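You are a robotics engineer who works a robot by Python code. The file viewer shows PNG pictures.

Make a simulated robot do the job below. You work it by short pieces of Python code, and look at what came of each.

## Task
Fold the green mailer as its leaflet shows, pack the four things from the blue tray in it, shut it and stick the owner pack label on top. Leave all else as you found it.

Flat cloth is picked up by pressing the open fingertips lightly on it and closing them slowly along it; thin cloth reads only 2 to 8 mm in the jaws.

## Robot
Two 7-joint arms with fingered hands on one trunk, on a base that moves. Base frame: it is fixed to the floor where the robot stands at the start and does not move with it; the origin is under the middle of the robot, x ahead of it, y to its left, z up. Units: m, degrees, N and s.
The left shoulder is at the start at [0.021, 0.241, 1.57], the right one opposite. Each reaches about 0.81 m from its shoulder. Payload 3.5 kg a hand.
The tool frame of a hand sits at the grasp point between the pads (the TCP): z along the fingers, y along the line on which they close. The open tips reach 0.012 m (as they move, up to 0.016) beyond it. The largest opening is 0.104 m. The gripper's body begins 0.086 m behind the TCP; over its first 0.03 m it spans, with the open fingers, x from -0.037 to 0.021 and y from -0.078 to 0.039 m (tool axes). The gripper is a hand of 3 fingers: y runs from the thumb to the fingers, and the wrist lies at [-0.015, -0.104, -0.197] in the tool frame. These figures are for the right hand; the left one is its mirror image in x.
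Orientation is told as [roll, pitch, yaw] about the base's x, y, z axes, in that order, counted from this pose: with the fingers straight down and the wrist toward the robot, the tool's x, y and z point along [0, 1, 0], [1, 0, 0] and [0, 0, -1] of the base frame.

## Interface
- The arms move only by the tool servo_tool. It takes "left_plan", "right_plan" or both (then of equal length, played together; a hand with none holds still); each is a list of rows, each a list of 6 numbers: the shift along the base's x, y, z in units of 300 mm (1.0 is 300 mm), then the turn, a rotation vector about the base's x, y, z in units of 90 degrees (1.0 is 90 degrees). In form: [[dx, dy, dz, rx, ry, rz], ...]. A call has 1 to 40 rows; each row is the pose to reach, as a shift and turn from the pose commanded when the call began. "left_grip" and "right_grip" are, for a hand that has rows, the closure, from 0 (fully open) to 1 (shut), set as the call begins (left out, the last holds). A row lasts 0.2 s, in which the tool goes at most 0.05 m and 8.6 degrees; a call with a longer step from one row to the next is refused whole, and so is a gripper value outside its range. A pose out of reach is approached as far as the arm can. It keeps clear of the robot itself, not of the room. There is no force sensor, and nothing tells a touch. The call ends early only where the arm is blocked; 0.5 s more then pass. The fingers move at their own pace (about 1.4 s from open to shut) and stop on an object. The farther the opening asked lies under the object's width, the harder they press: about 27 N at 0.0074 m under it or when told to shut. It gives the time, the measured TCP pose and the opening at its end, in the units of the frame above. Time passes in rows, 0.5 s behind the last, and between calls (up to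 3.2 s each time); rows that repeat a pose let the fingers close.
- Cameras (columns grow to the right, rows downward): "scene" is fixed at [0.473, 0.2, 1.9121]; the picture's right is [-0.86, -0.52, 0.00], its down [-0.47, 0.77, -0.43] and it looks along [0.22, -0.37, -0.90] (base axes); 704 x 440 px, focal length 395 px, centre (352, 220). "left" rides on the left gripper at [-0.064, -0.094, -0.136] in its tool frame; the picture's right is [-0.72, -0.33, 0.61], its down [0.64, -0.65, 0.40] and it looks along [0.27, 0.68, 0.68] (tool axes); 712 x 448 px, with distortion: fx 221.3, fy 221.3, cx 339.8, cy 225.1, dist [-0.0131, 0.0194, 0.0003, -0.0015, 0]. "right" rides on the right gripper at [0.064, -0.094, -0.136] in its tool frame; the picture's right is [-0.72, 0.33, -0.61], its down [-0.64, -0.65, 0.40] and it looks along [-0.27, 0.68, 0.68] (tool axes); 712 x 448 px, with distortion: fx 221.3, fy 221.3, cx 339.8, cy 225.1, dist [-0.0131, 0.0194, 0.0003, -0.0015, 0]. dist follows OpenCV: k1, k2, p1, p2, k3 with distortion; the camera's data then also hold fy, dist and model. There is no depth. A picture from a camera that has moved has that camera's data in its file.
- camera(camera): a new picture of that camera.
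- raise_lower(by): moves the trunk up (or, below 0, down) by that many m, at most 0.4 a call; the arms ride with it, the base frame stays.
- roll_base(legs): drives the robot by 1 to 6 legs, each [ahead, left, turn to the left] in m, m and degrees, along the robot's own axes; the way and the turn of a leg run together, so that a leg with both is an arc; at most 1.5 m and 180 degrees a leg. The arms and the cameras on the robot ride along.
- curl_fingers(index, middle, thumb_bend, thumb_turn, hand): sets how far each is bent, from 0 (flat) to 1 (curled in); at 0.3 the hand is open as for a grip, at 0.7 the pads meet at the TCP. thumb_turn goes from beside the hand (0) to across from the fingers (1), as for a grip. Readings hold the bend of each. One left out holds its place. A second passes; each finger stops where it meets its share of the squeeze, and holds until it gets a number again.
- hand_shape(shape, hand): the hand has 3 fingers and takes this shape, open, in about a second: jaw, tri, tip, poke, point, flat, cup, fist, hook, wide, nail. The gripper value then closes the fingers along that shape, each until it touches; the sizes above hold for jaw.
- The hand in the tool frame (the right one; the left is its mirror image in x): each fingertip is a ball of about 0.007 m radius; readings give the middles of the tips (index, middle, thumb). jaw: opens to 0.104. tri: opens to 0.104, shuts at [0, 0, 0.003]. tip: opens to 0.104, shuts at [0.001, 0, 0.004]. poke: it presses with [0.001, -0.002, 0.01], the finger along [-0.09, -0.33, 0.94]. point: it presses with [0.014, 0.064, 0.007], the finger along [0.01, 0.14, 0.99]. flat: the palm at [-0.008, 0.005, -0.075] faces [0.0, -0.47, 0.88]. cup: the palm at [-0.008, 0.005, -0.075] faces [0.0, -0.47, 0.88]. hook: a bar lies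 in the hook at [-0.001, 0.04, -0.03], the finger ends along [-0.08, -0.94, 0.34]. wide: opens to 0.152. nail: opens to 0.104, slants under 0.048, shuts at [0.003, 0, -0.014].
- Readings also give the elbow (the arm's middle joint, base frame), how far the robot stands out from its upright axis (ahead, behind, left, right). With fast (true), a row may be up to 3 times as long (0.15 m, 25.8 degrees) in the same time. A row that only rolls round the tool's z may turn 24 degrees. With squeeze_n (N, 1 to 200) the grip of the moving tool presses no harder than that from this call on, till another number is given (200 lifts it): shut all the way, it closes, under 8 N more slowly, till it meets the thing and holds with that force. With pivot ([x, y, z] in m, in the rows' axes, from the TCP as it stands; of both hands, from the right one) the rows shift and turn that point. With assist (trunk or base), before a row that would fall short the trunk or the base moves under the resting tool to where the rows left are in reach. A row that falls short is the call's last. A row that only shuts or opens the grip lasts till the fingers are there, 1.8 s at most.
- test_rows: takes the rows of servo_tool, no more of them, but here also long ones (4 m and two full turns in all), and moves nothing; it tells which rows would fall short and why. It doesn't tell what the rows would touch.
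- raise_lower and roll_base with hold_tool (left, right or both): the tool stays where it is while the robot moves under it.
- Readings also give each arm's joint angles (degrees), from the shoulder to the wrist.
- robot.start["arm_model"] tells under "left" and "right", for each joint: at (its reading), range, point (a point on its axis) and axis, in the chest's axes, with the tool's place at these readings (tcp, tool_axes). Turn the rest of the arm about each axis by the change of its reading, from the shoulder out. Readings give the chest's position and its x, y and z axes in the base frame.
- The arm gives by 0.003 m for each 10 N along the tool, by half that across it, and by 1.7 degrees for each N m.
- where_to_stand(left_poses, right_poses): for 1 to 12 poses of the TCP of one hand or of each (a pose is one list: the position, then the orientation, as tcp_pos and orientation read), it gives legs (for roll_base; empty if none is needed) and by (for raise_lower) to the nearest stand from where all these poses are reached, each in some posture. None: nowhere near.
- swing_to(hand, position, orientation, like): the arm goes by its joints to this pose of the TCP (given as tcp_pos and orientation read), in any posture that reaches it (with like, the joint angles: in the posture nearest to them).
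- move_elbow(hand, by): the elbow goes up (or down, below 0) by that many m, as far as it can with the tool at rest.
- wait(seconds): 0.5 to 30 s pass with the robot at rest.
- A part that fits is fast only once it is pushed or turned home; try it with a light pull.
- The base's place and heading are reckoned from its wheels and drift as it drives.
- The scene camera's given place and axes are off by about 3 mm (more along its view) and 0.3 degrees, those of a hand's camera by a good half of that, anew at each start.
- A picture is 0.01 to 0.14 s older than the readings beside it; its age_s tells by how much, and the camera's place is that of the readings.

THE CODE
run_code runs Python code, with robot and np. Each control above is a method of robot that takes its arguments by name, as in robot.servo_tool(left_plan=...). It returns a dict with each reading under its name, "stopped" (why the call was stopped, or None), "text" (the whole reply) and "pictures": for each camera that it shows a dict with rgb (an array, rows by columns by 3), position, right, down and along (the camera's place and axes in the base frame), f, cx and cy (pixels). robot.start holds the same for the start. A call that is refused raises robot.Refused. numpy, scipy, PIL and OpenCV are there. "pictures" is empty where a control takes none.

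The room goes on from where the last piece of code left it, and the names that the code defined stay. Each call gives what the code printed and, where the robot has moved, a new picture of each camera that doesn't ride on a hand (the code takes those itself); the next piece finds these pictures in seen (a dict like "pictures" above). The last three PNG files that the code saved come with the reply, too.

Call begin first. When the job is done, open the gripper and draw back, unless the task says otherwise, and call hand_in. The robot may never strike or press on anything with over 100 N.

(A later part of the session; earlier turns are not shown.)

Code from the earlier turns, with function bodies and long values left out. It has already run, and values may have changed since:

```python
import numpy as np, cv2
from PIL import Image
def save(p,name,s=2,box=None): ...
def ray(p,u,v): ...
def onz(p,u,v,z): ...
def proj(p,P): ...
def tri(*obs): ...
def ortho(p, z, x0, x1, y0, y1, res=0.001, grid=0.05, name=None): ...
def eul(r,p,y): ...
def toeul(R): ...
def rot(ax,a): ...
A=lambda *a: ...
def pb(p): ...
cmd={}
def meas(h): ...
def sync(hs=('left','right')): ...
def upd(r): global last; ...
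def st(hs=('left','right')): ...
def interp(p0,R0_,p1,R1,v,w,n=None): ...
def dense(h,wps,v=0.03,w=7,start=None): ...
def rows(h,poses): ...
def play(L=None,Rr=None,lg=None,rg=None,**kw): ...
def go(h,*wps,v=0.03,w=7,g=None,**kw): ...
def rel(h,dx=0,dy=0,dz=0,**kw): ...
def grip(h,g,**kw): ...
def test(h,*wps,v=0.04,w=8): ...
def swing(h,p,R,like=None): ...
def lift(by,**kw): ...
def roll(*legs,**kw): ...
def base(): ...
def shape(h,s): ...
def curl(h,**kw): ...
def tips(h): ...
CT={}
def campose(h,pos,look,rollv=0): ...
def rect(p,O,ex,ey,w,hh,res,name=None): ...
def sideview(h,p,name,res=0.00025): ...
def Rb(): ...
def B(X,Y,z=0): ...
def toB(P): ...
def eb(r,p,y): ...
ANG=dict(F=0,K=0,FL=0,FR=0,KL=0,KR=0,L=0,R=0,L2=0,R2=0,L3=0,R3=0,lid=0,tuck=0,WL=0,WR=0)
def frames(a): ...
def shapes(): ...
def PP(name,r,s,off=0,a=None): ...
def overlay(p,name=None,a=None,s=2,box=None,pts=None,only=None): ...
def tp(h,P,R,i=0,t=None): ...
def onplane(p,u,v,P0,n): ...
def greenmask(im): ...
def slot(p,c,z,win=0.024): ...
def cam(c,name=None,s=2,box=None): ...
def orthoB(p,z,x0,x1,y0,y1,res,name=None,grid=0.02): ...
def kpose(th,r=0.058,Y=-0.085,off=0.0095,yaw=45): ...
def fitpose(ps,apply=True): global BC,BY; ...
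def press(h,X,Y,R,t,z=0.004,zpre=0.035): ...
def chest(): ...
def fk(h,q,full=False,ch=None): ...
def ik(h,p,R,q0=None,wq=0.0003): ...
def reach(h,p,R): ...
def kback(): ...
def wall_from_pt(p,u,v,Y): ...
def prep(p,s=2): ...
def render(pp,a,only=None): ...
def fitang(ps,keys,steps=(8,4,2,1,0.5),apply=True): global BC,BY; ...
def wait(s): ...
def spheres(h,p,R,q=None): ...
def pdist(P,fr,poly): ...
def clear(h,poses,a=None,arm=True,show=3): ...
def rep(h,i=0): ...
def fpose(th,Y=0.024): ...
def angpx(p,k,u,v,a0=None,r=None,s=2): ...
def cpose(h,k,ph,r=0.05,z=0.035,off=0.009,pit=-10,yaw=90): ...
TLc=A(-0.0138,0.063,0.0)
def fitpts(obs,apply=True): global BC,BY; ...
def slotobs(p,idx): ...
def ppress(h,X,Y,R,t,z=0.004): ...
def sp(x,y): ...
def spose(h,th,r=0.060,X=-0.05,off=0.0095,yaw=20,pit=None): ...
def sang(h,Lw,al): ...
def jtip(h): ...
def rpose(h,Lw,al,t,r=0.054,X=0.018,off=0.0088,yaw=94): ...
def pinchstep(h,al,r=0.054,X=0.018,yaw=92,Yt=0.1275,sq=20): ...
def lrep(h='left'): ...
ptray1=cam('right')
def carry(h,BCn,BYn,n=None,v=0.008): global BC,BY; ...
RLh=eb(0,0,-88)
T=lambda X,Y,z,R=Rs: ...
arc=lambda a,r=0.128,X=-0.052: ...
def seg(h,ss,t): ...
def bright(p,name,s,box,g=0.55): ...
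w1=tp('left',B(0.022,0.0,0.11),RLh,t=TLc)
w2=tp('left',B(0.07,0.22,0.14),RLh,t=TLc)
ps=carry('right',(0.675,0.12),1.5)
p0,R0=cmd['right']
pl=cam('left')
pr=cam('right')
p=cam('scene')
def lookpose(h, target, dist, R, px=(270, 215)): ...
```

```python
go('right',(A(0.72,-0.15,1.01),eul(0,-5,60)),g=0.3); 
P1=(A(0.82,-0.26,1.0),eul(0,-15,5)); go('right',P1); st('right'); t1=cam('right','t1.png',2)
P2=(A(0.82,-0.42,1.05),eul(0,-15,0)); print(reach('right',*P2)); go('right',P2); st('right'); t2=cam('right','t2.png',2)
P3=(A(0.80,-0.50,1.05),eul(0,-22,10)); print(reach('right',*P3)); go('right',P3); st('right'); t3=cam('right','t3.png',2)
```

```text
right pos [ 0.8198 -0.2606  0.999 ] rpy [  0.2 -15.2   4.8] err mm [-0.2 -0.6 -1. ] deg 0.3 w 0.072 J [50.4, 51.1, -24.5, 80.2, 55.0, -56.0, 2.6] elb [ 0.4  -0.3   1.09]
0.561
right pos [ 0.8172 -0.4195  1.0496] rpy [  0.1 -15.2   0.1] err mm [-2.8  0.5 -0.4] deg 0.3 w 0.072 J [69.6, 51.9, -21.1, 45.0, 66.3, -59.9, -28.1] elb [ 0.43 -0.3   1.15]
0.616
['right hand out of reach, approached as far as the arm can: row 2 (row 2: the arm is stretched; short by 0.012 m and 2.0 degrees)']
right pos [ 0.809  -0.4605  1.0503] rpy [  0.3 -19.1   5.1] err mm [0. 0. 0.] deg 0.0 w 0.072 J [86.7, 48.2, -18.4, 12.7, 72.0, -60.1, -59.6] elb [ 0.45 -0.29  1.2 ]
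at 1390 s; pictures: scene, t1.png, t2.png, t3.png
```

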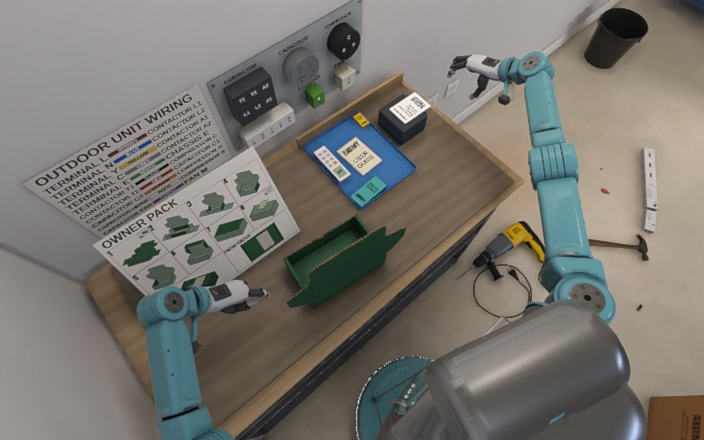

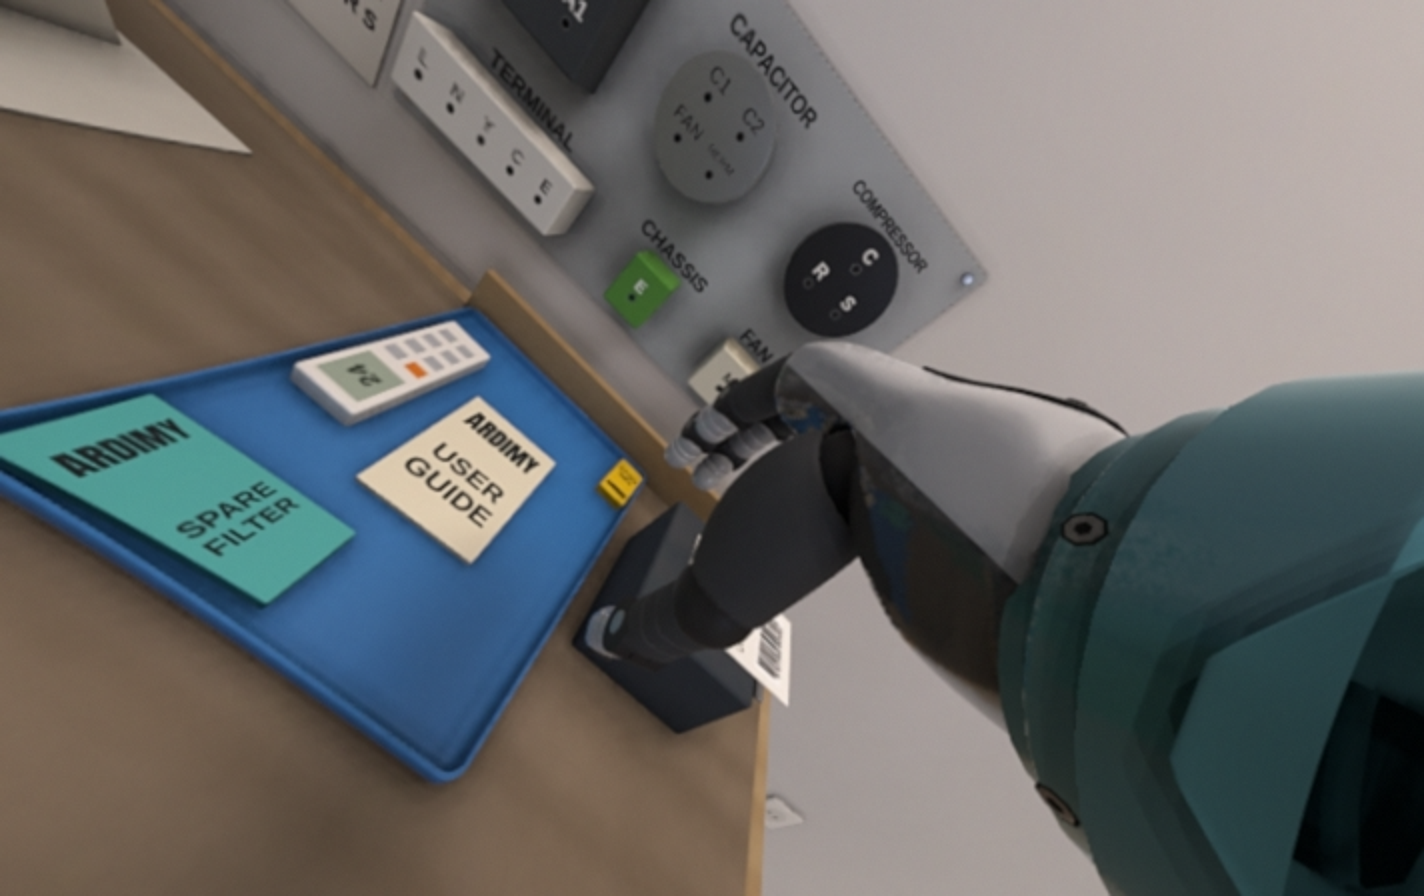

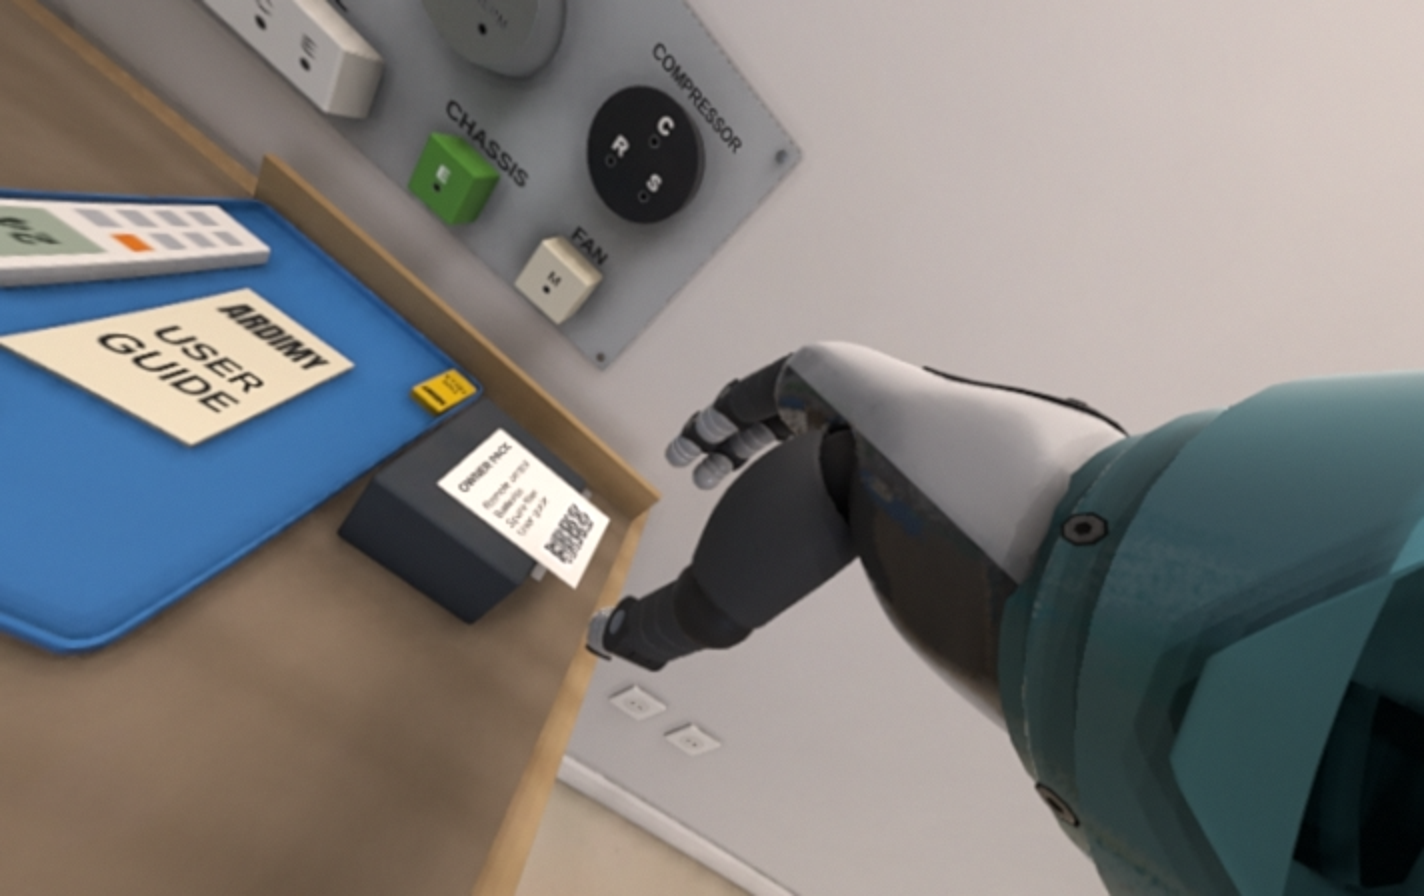

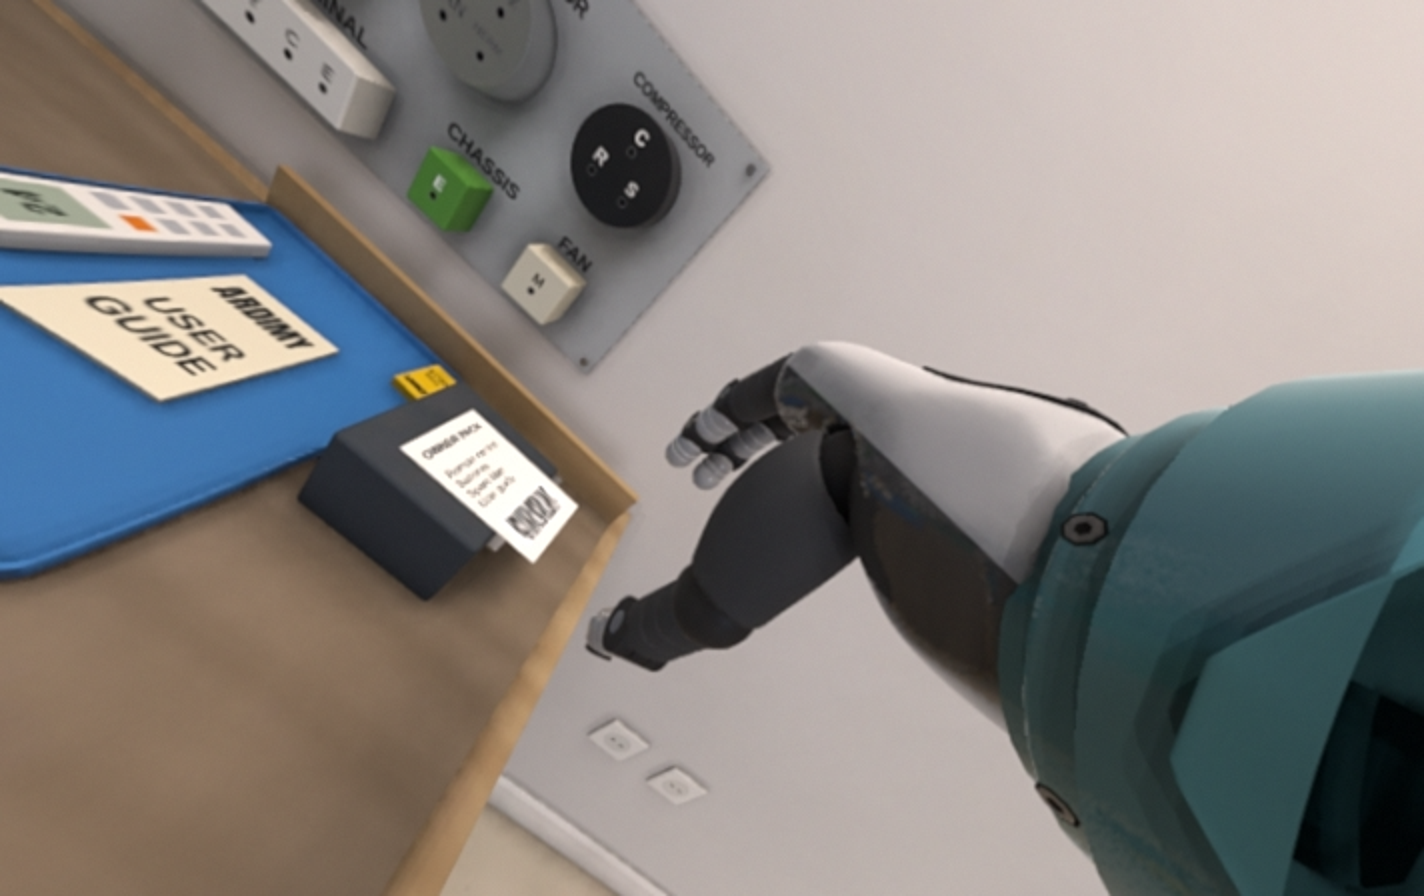

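```python
ps0=cam('scene')
go('right',(A(0.74,-0.36,1.05),eul(0,-15,10))); st('right')
def T2(*obs):
    M=np.zeros((3,3)); b=np.zeros(3); L=[]
    for pic,x,y in obs:
        o=np.array(pic['position']); d=onz(pic,x/2-0.25,y/2-0.25,0.0)-o; d/=np.linalg.norm(d); Pm=np.eye(3)-np.outer(d,d); M+=Pm; b+=Pm@o; L.append((Pm,o))
    X=np.linalg.solve(M,b); return X.round(4),[round(float(np.linalg.norm(Pm@(X-o))*1000),1) for Pm,o in L]
r1=ptray1
print('guide FL',T2((t1,478,397),(t2,247,288),(t3,245,275)))
print('guide FR',T2((t1,555,462),(t2,354,366),(t3,339,351)))
print('guide NR',T2((t1,472,561),(t2,192,443),(t3,161,398)))
print('guide NL',T2((t1,357,475),(t2,-2,342),(r1,729,774)))
print('filter NR',T2((t1,265,602),(r1,622,758)))
print('filter FR',T2((t1,355,534),(r1,685,799)))
print('filter FL',T2((t1,155,394),(r1,737,625)))
print('remote NL',T2((t1,299,364),(r1,790,685)))
print('remote NR',T2((t1,352,413),(r1,775,742)))
print('remote FR',T2((t1,490,355),(t2,269,251),(t3,271,243),(r1,900,857)))
print('remote FL',T2((t1,455,321),(t2,218,204),(r1,901,795)))
print('batt NL',T2((t1,602,481),(t2,415,386),(t3,396,378)))
print('batt FL',T2((t1,623,460),(t2,453,368),(t3,438,365)))
print('batt FR',T2((t1,642,477),(t2,476,390)))
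print('batt NR',T2((t1,622,501),(t2,437,411)))
print('label NL',T2((t2,438,483),(t3,401,447)),'FL',T2((t2,501,428),(t3,473,409)))
print('label NR',T2((t1,788,704),(t2,574,587),(t3,534,561)),'FR',T2((t1,789,619),(t2,610,519),(t3,578,507)))
print('block NR bot',T2((t1,680,731),(t2,472,624),(t3,427,601)),'NL bot',T2((t1,574,641),(t2,339,534),(t3,299,498)))
print('tray NR',T2((t1,447,782),(t2,70,654)))
Image.fromarray(cv2.resize(ps0['rgb'][70:220,290:440],None,fx=7,fy=7,interpolation=cv2.INTER_CUBIC)).save('s.png')
```

```text
right pos [ 0.74   -0.3602  1.0509] rpy [ -0.1 -14.8  10. ] err mm [ 0.  -0.2  0.9] deg 0.2 w 0.0721 J [39.1, 67.3, -9.0, 80.5, 79.7, -60.3, -17.3] elb [ 0.33 -0.35  1.13]
guide FL (array([ 0.9914, -0.1304,  0.8404]), [0.7, 0.9, 0.3])
guide FR (array([ 0.9959, -0.2138,  0.8379]), [1.9, 2.0, 0.7])
guide NR (array([ 0.8705, -0.2177,  0.8401]), [1.0, 1.1, 0.7])
guide NL (array([ 0.8772, -0.1256,  0.8226]), [4.2, 1.0, 3.2])
filter NR (array([ 0.8046, -0.1523,  0.8061]), [2.4, 2.4])
filter FR (array([ 0.8566, -0.1512,  0.8102]), [3.5, 3.5])
filter FL (array([ 0.8622, -0.0194,  0.7969]), [3.7, 3.7])
remote NL (array([ 0.946 , -0.0223,  0.7888]), [3.1, 3.1])
remote NR (array([ 0.9366, -0.0758,  0.795 ]), [2.8, 2.8])
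remote FR (array([ 1.0377, -0.1018,  0.8429]), [4.5, 2.8, 1.9, 4.0])
remote FL (array([ 1.0441, -0.0585,  0.8404]), [4.1, 1.3, 3.9])
batt NL (array([ 1.0112, -0.2564,  0.8448]), [2.1, 0.2, 2.2])
batt FL (array([ 1.0588, -0.2613,  0.8475]), [0.1, 0.2, 0.2])
batt FR (array([ 1.0615, -0.2889,  0.8442]), [1.7, 1.7])
batt NR (array([ 1.0072, -0.283 ,  0.8452]), [3.0, 3.0])
label NL (array([ 0.8883, -0.3349,  0.9119]), [0.1, 0.1]) FL (array([ 0.9605, -0.3375,  0.914 ]), [0.3, 0.3])
label NR (array([ 0.8896, -0.4466,  0.907 ]), [1.2, 1.1, 0.1]) FR (array([ 0.9698, -0.4512,  0.9031]), [2.3, 1.3, 1.6])
block NR bot (array([ 0.8709, -0.4136,  0.8333]), [1.8, 1.1, 1.1]) NL bot (array([ 0.8746, -0.3072,  0.8335]), [1.8, 1.7, 1.0])
tray NR (array([ 0.7725, -0.2792,  0.8399]), [1.2, 1.2])
at 1392 s; pictures: scene, s.png
```

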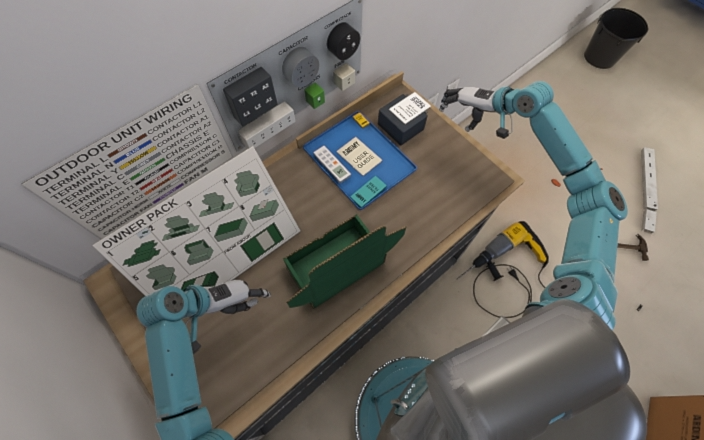

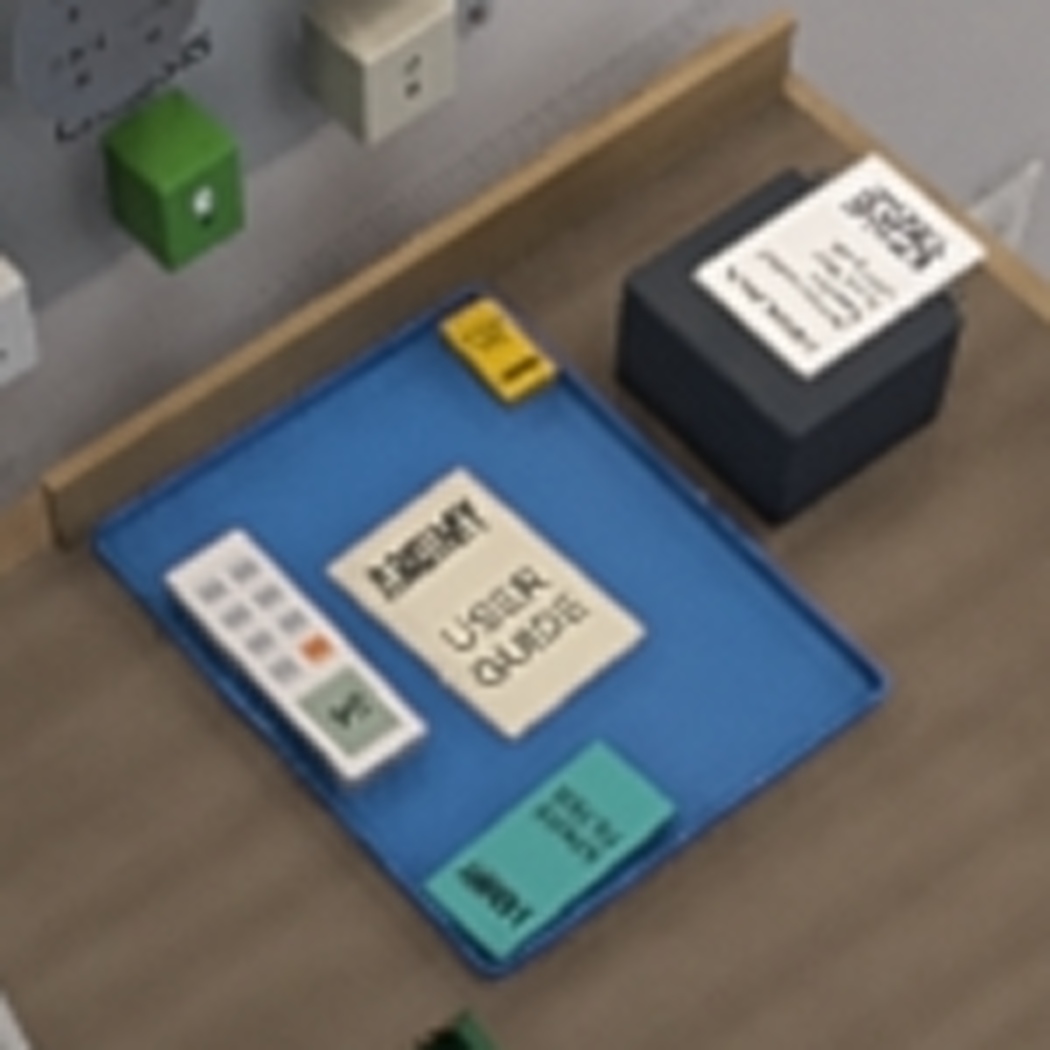

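```python
S7=lambda x,y:(ps0,2*(290+(x+0.5)/7-0.5)+0.5,2*(70+(y+0.5)/7-0.5)+0.5)
O={}
O['gFL']=T2((t1,478,397),(t2,247,288),(t3,245,275),S7(327,570))
O['gFR']=T2((t1,555,462),(t2,354,366),(t3,339,351),S7(461,467))
O['gNR']=T2((t1,472,561),(t2,192,443),(t3,161,398),S7(647,631))
O['gNL']=T2((t1,357,475),(t2,-2,342),S7(513,740))
O['fNR']=T2((t1,265,602),(r1,622,758),S7(676,808))
O['fFR']=T2((t1,355,534),(r1,685,799),S7(598,738))
O['fFL']=T2((t1,155,394),(r1,737,625),S7(426,886))
O['fNL']=T2((r1,691,587),S7(503,957))
O['rNL']=T2((t1,299,364),(r1,790,685),S7(352,781))
O['rNR']=T2((t1,352,413),(r1,775,742),S7(427,732))
O['rFR']=T2((t1,490,355),(t2,269,251),(t3,271,243),S7(238,529))
O['rFL']=T2((t1,455,321),(t2,218,204),S7(165,577))
O['bNL']=T2((t1,602,481),(t2,415,386),(t3,396,378),S7(512,394))
O['bFL']=T2((t1,623,460),(t2,453,368),(t3,438,365),S7(441,325))
O['bFR']=T2((t1,642,477),(t2,476,390),S7(488,297))
O['bNR']=T2((t1,622,501),(t2,437,411),S7(556,366))
O['lNL']=T2((t2,438,483),(t3,401,447),S7(808,378)); O['lFL']=T2((t2,501,428),(t3,473,409),S7(694,272))
O['lNR']=T2((t1,788,704),(t2,574,587),(t3,534,561),S7(987,255)); O['lFR']=T2((t1,789,619),(t2,610,519),(t3,578,507),S7(872,152))
O['tNR']=T2((t1,447,780),(t2,70,652),S7(888,692)); O['tNL']=T2((r1,690,578),S7(482,976)); O['tFL']=T2((t1,470,308),(t2,256,200),S7(94,540)); O['tFR']=T2((t1,648,478),(t2,484,388),S7(478,286))
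for k,v in O.items(): print(k,v)
ortho(t1,0.841,0.74,1.12,-0.33,0.0,name='o1.png',res=0.0004,grid=0.02) 
ortho(ps0,0.841,0.74,1.12,-0.33,0.0,name='o2.png',res=0.0004,grid=0.02)
```

```text
gFL (array([ 0.9909, -0.1303,  0.8403]), [1.1, 0.8, 0.6, 1.6])
gFR (array([ 0.9927, -0.215 ,  0.8409]), [2.6, 1.9, 0.3, 0.7])
gNR (array([ 0.868 , -0.2186,  0.8424]), [2.2, 1.4, 0.6, 2.9])
gNL (array([ 0.8668, -0.1344,  0.8385]), [3.3, 1.8, 3.3])
fNR (array([ 0.7855, -0.1608,  0.8458]), [4.1, 4.5, 1.0])
fFR (array([ 0.8342, -0.159 ,  0.8452]), [3.7, 5.6, 1.9])
fFL (array([ 0.8294, -0.0511,  0.8462]), [5.7, 5.4, 0.9])
fNL (array([ 0.7776, -0.0526,  0.848 ]), [1.8, 1.8])
rNL (array([ 0.8899, -0.06  ,  0.85  ]), [5.8, 5.5, 0.8])
rNR (array([ 0.8862, -0.1012,  0.8511]), [5.2, 5.4, 0.8])
rFR (array([ 1.0287, -0.1085,  0.8512]), [2.5, 2.8, 0.7, 0.6])
rFL (array([ 1.0315, -0.0668,  0.8516]), [1.6, 1.0, 2.3])
bNL (array([ 1.0053, -0.2577,  0.8495]), [3.2, 1.0, 2.2, 1.5])
bFL (array([ 1.0591, -0.2613,  0.8473]), [0.1, 0.2, 0.2, 0.1])
bFR (array([ 1.0571, -0.2892,  0.8476]), [2.1, 1.7, 0.7])
bNR (array([ 1.0018, -0.2836,  0.8504]), [3.6, 3.1, 1.3])
lNL (array([ 0.8893, -0.3342,  0.9092]), [1.2, 0.9, 2.0])
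lFL (array([ 0.9665, -0.3365,  0.9088]), [0.7, 0.6, 0.2])
lNR (array([ 0.8864, -0.4454,  0.9096]), [2.6, 0.3, 0.8, 2.5])
lFR (array([ 0.9663, -0.4504,  0.906 ]), [3.3, 0.8, 1.5, 2.0])
tNR (array([ 0.7713, -0.2789,  0.8413]), [2.6, 0.2, 2.8])
tNL (array([ 0.7789, -0.0422,  0.8403]), [2.4, 2.4])
tFL (array([ 1.0729, -0.0564,  0.8449]), [1.5, 1.4, 1.3])
tFR (array([ 1.0673, -0.2933,  0.8456]), [1.3, 0.2, 1.2])
at 1392 s; pictures: o1.png, o2.png
```

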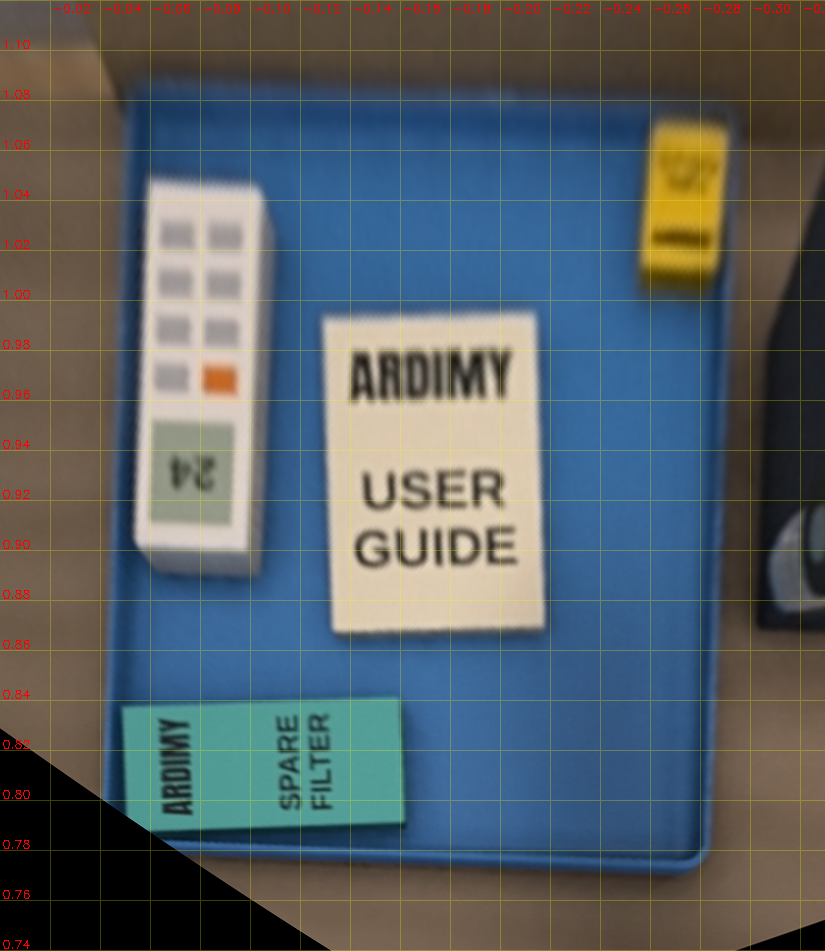

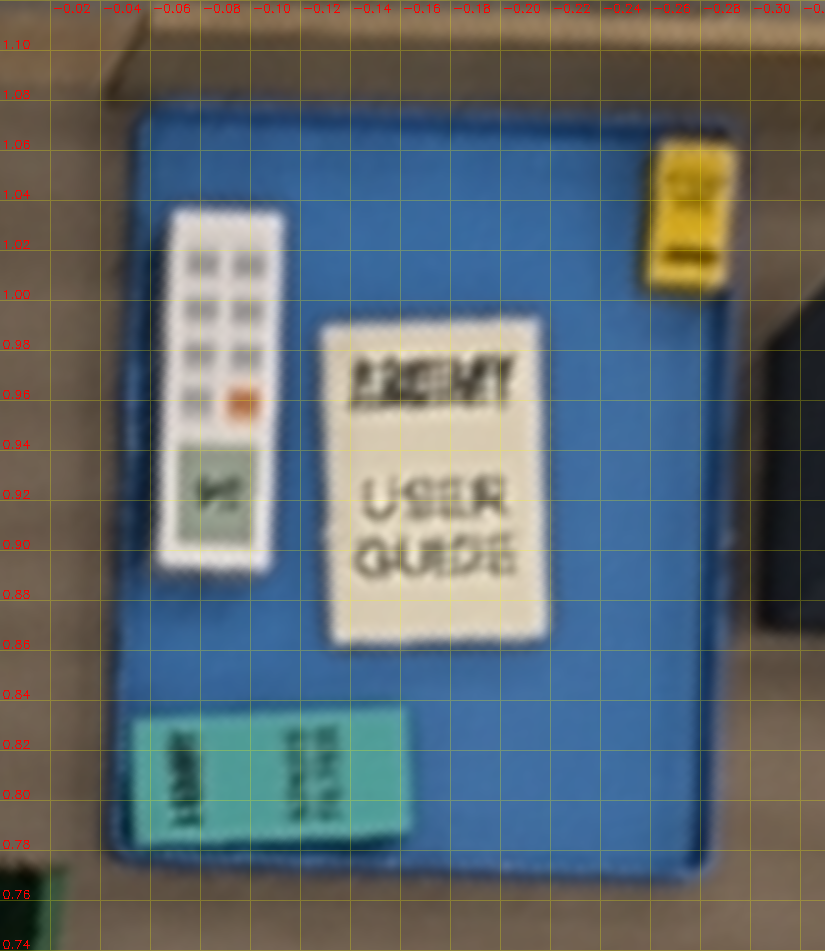

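```python
go('right',(A(0.62,-0.2,1.05),eul(0,-5,10)))
lift(0.10); base(); st('left'); st('right')
def wpose(h,ph,r=0.046,t=0.098,lead=0,tilt=12,dX=0,dz=0):
    k='WL' if h=='left' else 'WR'; sg=-1 if h=='left' else 1
    P=PP(k,r,t,0,{k:ph})+Rb()@A(dX,0,dz)
    R=Rb()@rot('z',sg*(ph+lead))@rot('x',sg*tilt)@eul(0,0,0)
    return (P,R)
for h,q0 in (('left',[30,50,-20,110,80,-70,0]),('right',[30,50,-20,110,80,-70,0])):
    q=np.array(q0,float)
    for ph in (0,30,60,90,100):
        P=wpose(h,ph); q,e=ik(h,*P,q); el=fk(h,q,True)[2][3]
        print(h,ph,toB(P[0]).round(3),(Rb().T@P[1][:,2]).round(2),reach(h,*P),q.round(0),round(e,4),el.round(2))
    phs=list(range(0,101,10)); k='WL' if h=='left' else 'WR'
    clear(h,[wpose(h,ph) for ph in phs],a=[{k:ph} for ph in phs],show=6,arm=False)
```

```text
robot (bench) [0.19  0.171] -0.4 chest [0.204 0.172 1.317] [[0.9487, -0.311, -0.0564], [0.3115, 0.9503, 0.0], [0.0536, -0.0175, 0.9984]] [-0.412, 0.343]
left pos [0.7256 0.3834 1.0716] rpy [  0.    0.  -95.3] err mm [0. 0. 0.] deg 0.0 w 0.0001 J [64.9, 26.6, -35.7, 59.5, 82.9, -98.6, -72.8] elb [0.48 0.53 1.2 ]
right pos [ 0.6198 -0.1996  1.1488] rpy [-0.1 -4.9 10.2] err mm [0. 0. 0.] deg 0.0 w 0.0721 J [20.1, 79.0, -6.2, 123.1, 69.4, -66.7, 25.6] elb [ 0.27 -0.37  1.27]
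left 0 [-0.068  0.153  0.172] [-0.   -0.21 -0.98] 0.353 [ 29.  25. -34. 117.  24. -84.  42.] 0.0003 [0.37 0.53 1.07]
left 30 [-0.045  0.147  0.171] [-0.1  -0.18 -0.98] 0.414 [ 37.  25. -32. 101.  50. -77.   6.] 0.0002 [0.4  0.53 1.1 ]
left 60 [-0.028  0.13   0.171] [-0.18 -0.1  -0.98] 0.487 [ 48.  18. -33.  78.  67. -84. -31.] 0.0002 [0.45 0.49 1.12]
left 90 [-0.022  0.108  0.171] [-0.21 -0.   -0.98] 0.55 [ 61.   6. -38.  50.  73. -96. -64.] 0.0003 [0.49 0.42 1.17]
left 100 [-0.022  0.1    0.171] [-0.2   0.04 -0.98] 0.567 [ 66.   1. -40.  38.  74. -99. -76.] 0.0002 [0.5 0.4 1.2]
left reach 0.567 [(('knuck', 'tuck'), 0.038, 10), (('knuck', 'WL'), 0.045, 7), (('palm2', 'tuck'), 0.045, 10), (('knuck', 'lid'), 0.051, 10), (('palm2', 'WL'), 0.053, 10), (('palm', 'tuck'), 0.063, 10)] 
right 0 [-0.068 -0.154  0.172] [ 0.    0.21 -0.98] 0.302 [ 16.  33. -23. 129.  21. -88.  49.] 0.0003 [ 0.3  -0.22  1.07]
right 30 [-0.045 -0.147  0.171] [-0.1   0.18 -0.98] 0.36 [ 23.  36. -21. 115.  48. -77.  16.] 0.0002 [ 0.33 -0.24  1.09]
right 60 [-0.028 -0.13   0.171] [-0.18  0.1  -0.98] 0.431 [ 35.  31. -24.  96.  67. -83. -20.] 0.0002 [ 0.38 -0.22  1.11]
right 90 [-0.022 -0.108  0.171] [-0.21  0.   -0.98] 0.496 [ 48.  23. -30.  75.  76. -96. -51.] 0.0002 [ 0.44 -0.17  1.13]
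right 100 [-0.022 -0.1    0.171] [-0.2  -0.04 -0.98] 0.513 [  52.   20.  -33.   68.   77. -100.  -60.] 0.0001 [ 0.46 -0.16  1.15]
right reach 0.513 [(('knuck', 'tuck'), 0.038, 10), (('knuck', 'WR'), 0.045, 7), (('palm2', 'tuck'), 0.045, 10), (('knuck', 'lid'), 0.051, 10), (('palm2', 'WR'), 0.053, 10), (('palm', 'tuck'), 0.063, 10)] 
at 1395 s; pictures: scene
```

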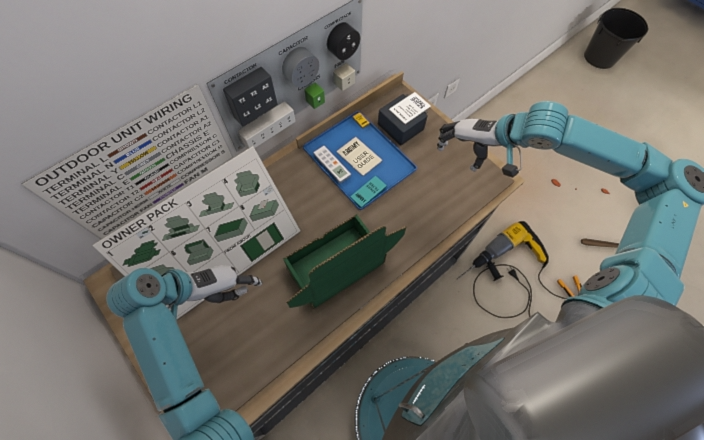

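```python
ANG.update(K=90)
shape('left','jaw'); 
go('left',(A(0.62,0.36,1.10),eul(0,0,-50)),g=0.6); st('left')
roll([0.05,0,0]); base()
def wpre(h,d=0.07):
    P,R=wpose(h,0); return (P-R[:,2]*d,R)
go('left',wpre('left',0.09),wpre('left',0.065),g=0.6); go('right',wpre('right',0.09),wpre('right',0.065),g=0.6); st('left'); st('right')
pl=cam('left'); overlay(pl,'l.png',ANG,2)
pr=cam('right'); overlay(pr,'r.png',ANG,2)
p=cam('scene'); overlay(p,'s.png',ANG,4,(230,190,480,430))
```

```text
left pos [0.621  0.3586 1.1003] rpy [  0.2  -0.2 -50. ] err mm [ 1.  -1.4  0.3] deg 0.3 w 0.0418 J [40.8, 42.7, -25.2, 119.8, 66.1, -87.6, -1.7] elb [0.39 0.61 1.15]
robot (bench) [0.235 0.174] -0.4 chest [0.255 0.17  1.316] [[0.9485, -0.3116, -0.0575], [0.3121, 0.95, 0.0], [0.0547, -0.018, 0.9983]] [-0.411, 0.344]
['right hand out of reach, approached as far as the arm can: row 7 (row 7: joint 4 at its end (1 is at the shoulder); short by 0.028 m and 3.0 degrees)']
left pos [0.6396 0.2964 1.0682] rpy [-11.8  -0.2  -7.1] err mm [-4.3  1.   1.6] deg 0.3 w 0.0426 J [31.8, 32.0, -32.5, 134.5, 31.9, -97.6, 50.7] elb [0.43 0.56 1.1 ]
right pos [ 0.6141 -0.0654  1.0986] rpy [10.4 -0.9 -4.5] err mm [0. 0. 0.] deg 0.0 w 0.0425 J [27.9, 58.7, -23.3, 143.9, 45.1, -90.1, 64.3] elb [ 0.36 -0.32  1.18]
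at 1403 s; pictures: scene, l.png, r.png, s.png
```

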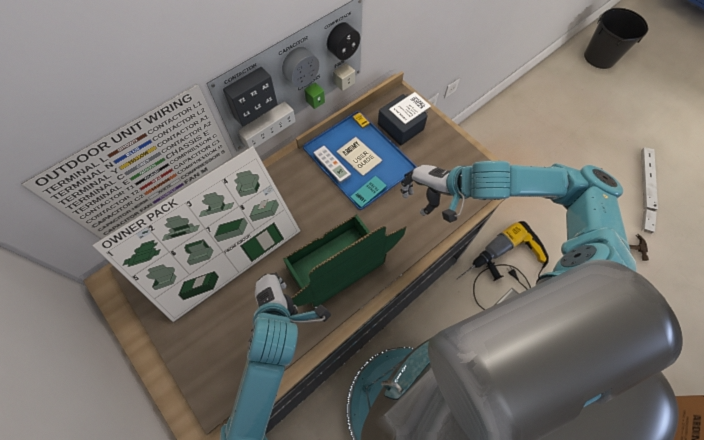

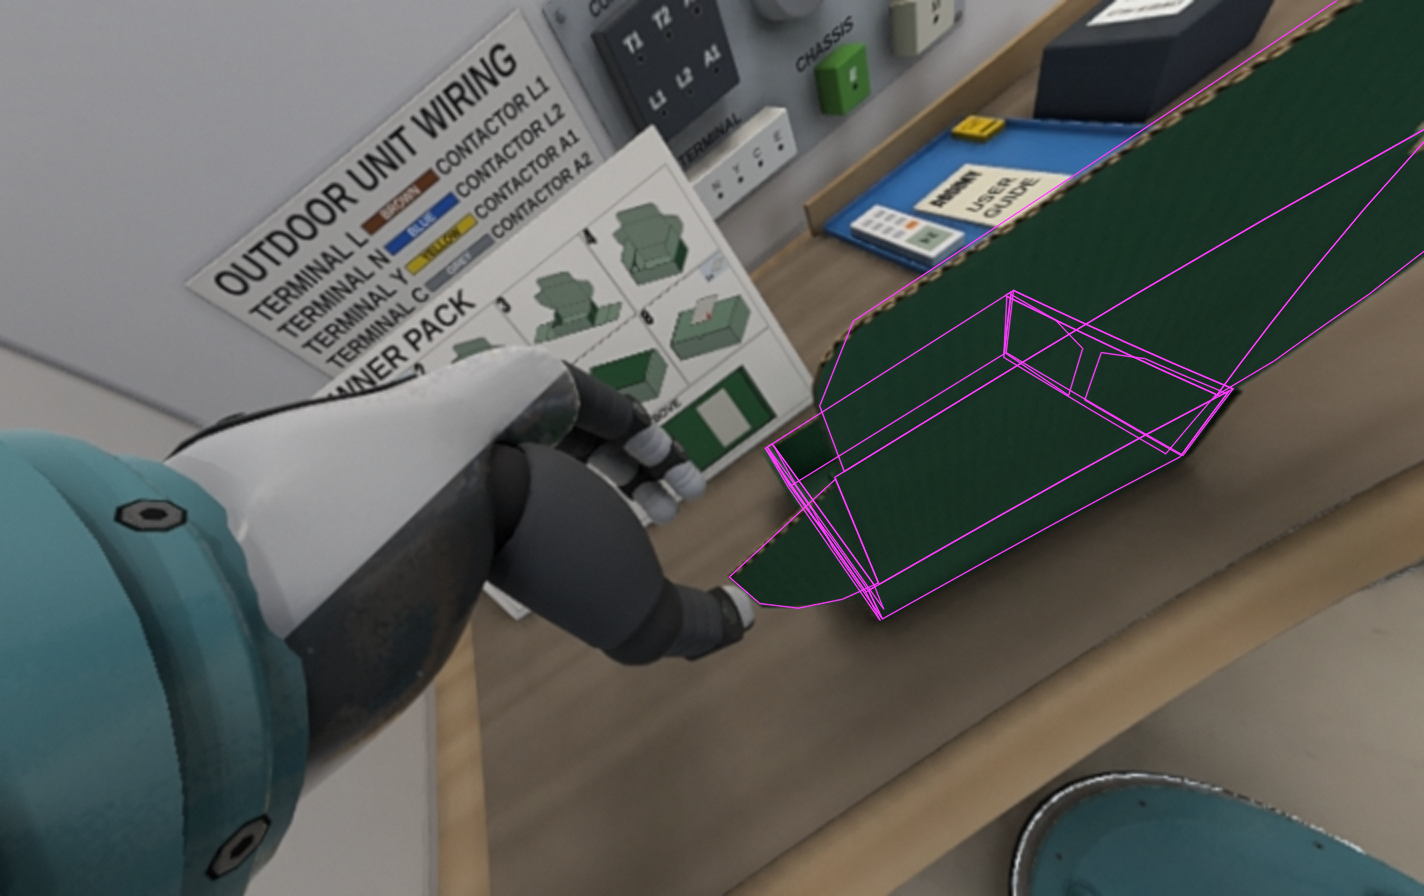

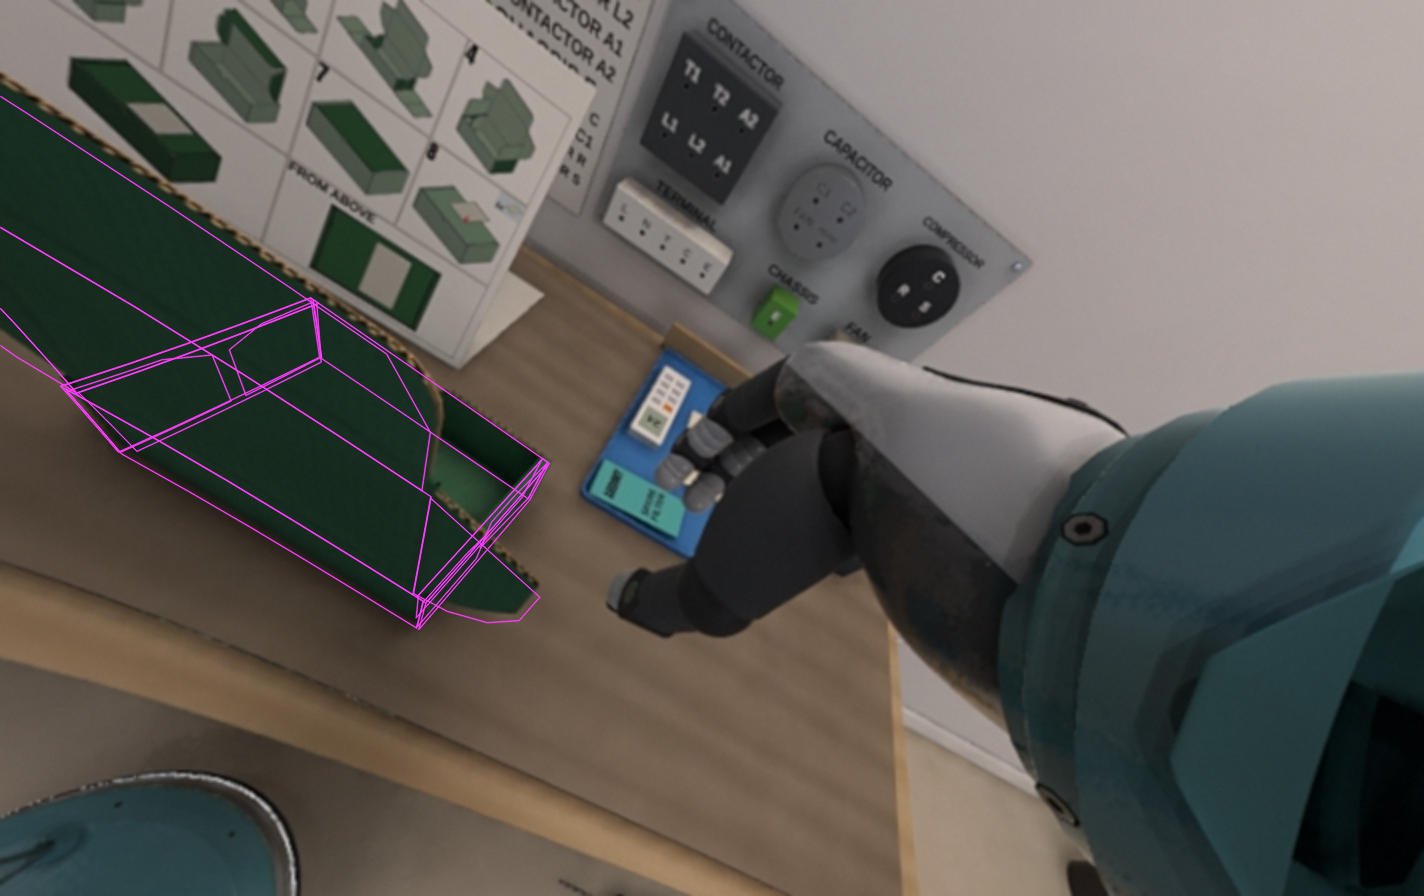

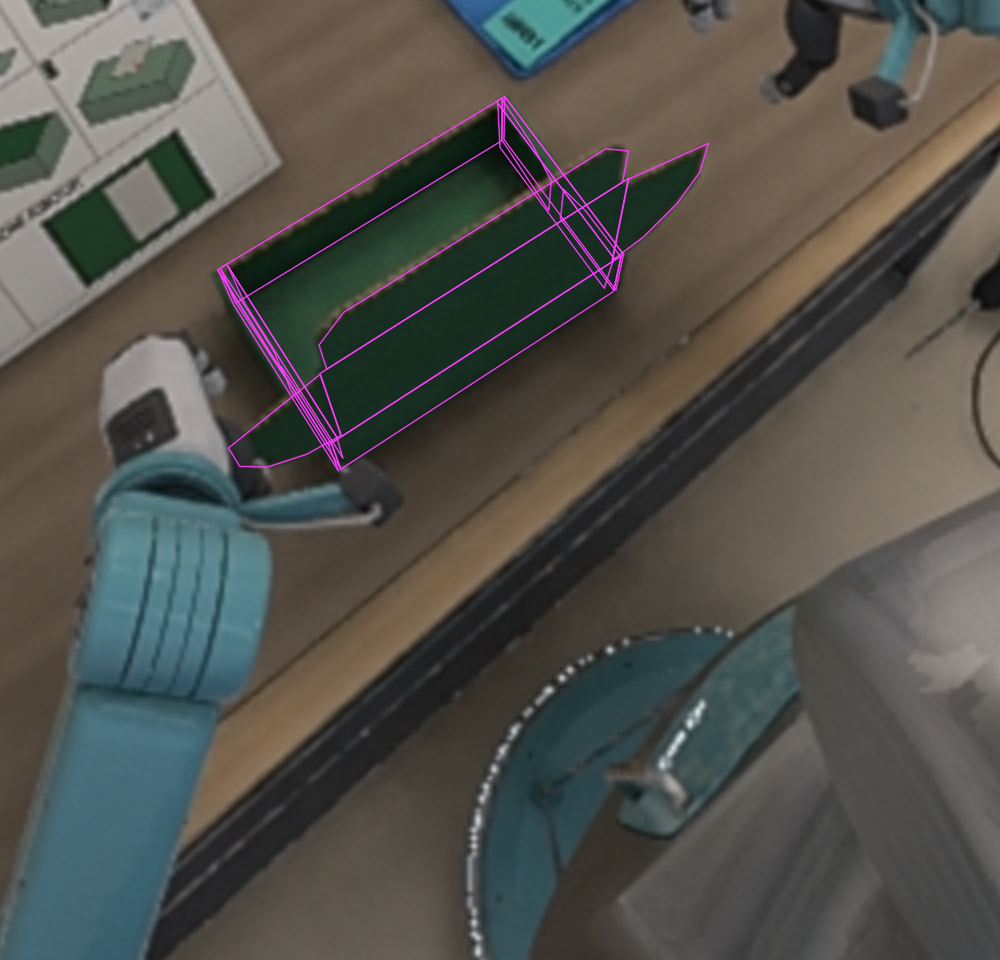

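```python
roll([-0.005,0,-8],hold_tool='both'); base(); st('left'); st('right')
print([ (reach(h,*wpose(h,0)),reach(h,*wpose(h,100))) for h in ('left','right')])
go('right',wpre('right',0.055),g=0.6); go('left',wpre('left',0.055),g=0.6); st('left'); st('right')
pl=cam('left'); overlay(pl,'l.png',ANG,2)
pr=cam('right'); overlay(pr,'r.png',ANG,2)
```

```text
robot (bench) [0.224 0.167] -8.1 chest [0.248 0.169 1.317] [[0.8964, -0.4397, -0.0565], [0.4404, 0.8978, 0.0], [0.0507, -0.0249, 0.9984]] [-0.411, 0.343]
left pos [0.6416 0.297  1.0693] rpy [-12.   -0.3  -7.1] err mm [0. 0. 0.] deg 0.0 w 0.0426 J [23.8, 40.0, -23.8, 140.7, 33.1, -97.2, 54.9] elb [0.44 0.57 1.1 ]
right pos [ 0.6137 -0.0639  1.0982] rpy [10.3 -0.7 -4.6] err mm [0. 0. 0.] deg 0.0 w 0.0425 J [39.4, 45.7, -33.5, 135.5, 42.9, -93.5, 57.0] elb [ 0.35 -0.3   1.15]
[(0.278, 0.488), (0.288, 0.498)]
left pos [0.6434 0.2927 1.057 ] rpy [-12.   -0.3  -7.1] err mm [-0.2 -0.6  0.2] deg 0.3 w 0.0426 J [22.3, 39.6, -25.2, 139.5, 30.8, -95.0, 54.5] elb [0.43 0.57 1.1 ]
right pos [ 0.6026 -0.0344  1.0576] rpy [11.8 -0.1 -6.9] err mm [ 0.1 -0.5  0.8] deg 0.4 w 0.0427 J [33.9, 42.0, -39.1, 136.9, 32.5, -92.4, 62.2] elb [ 0.35 -0.28  1.12]
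at 1407 s; pictures: scene, l.png, r.png
```

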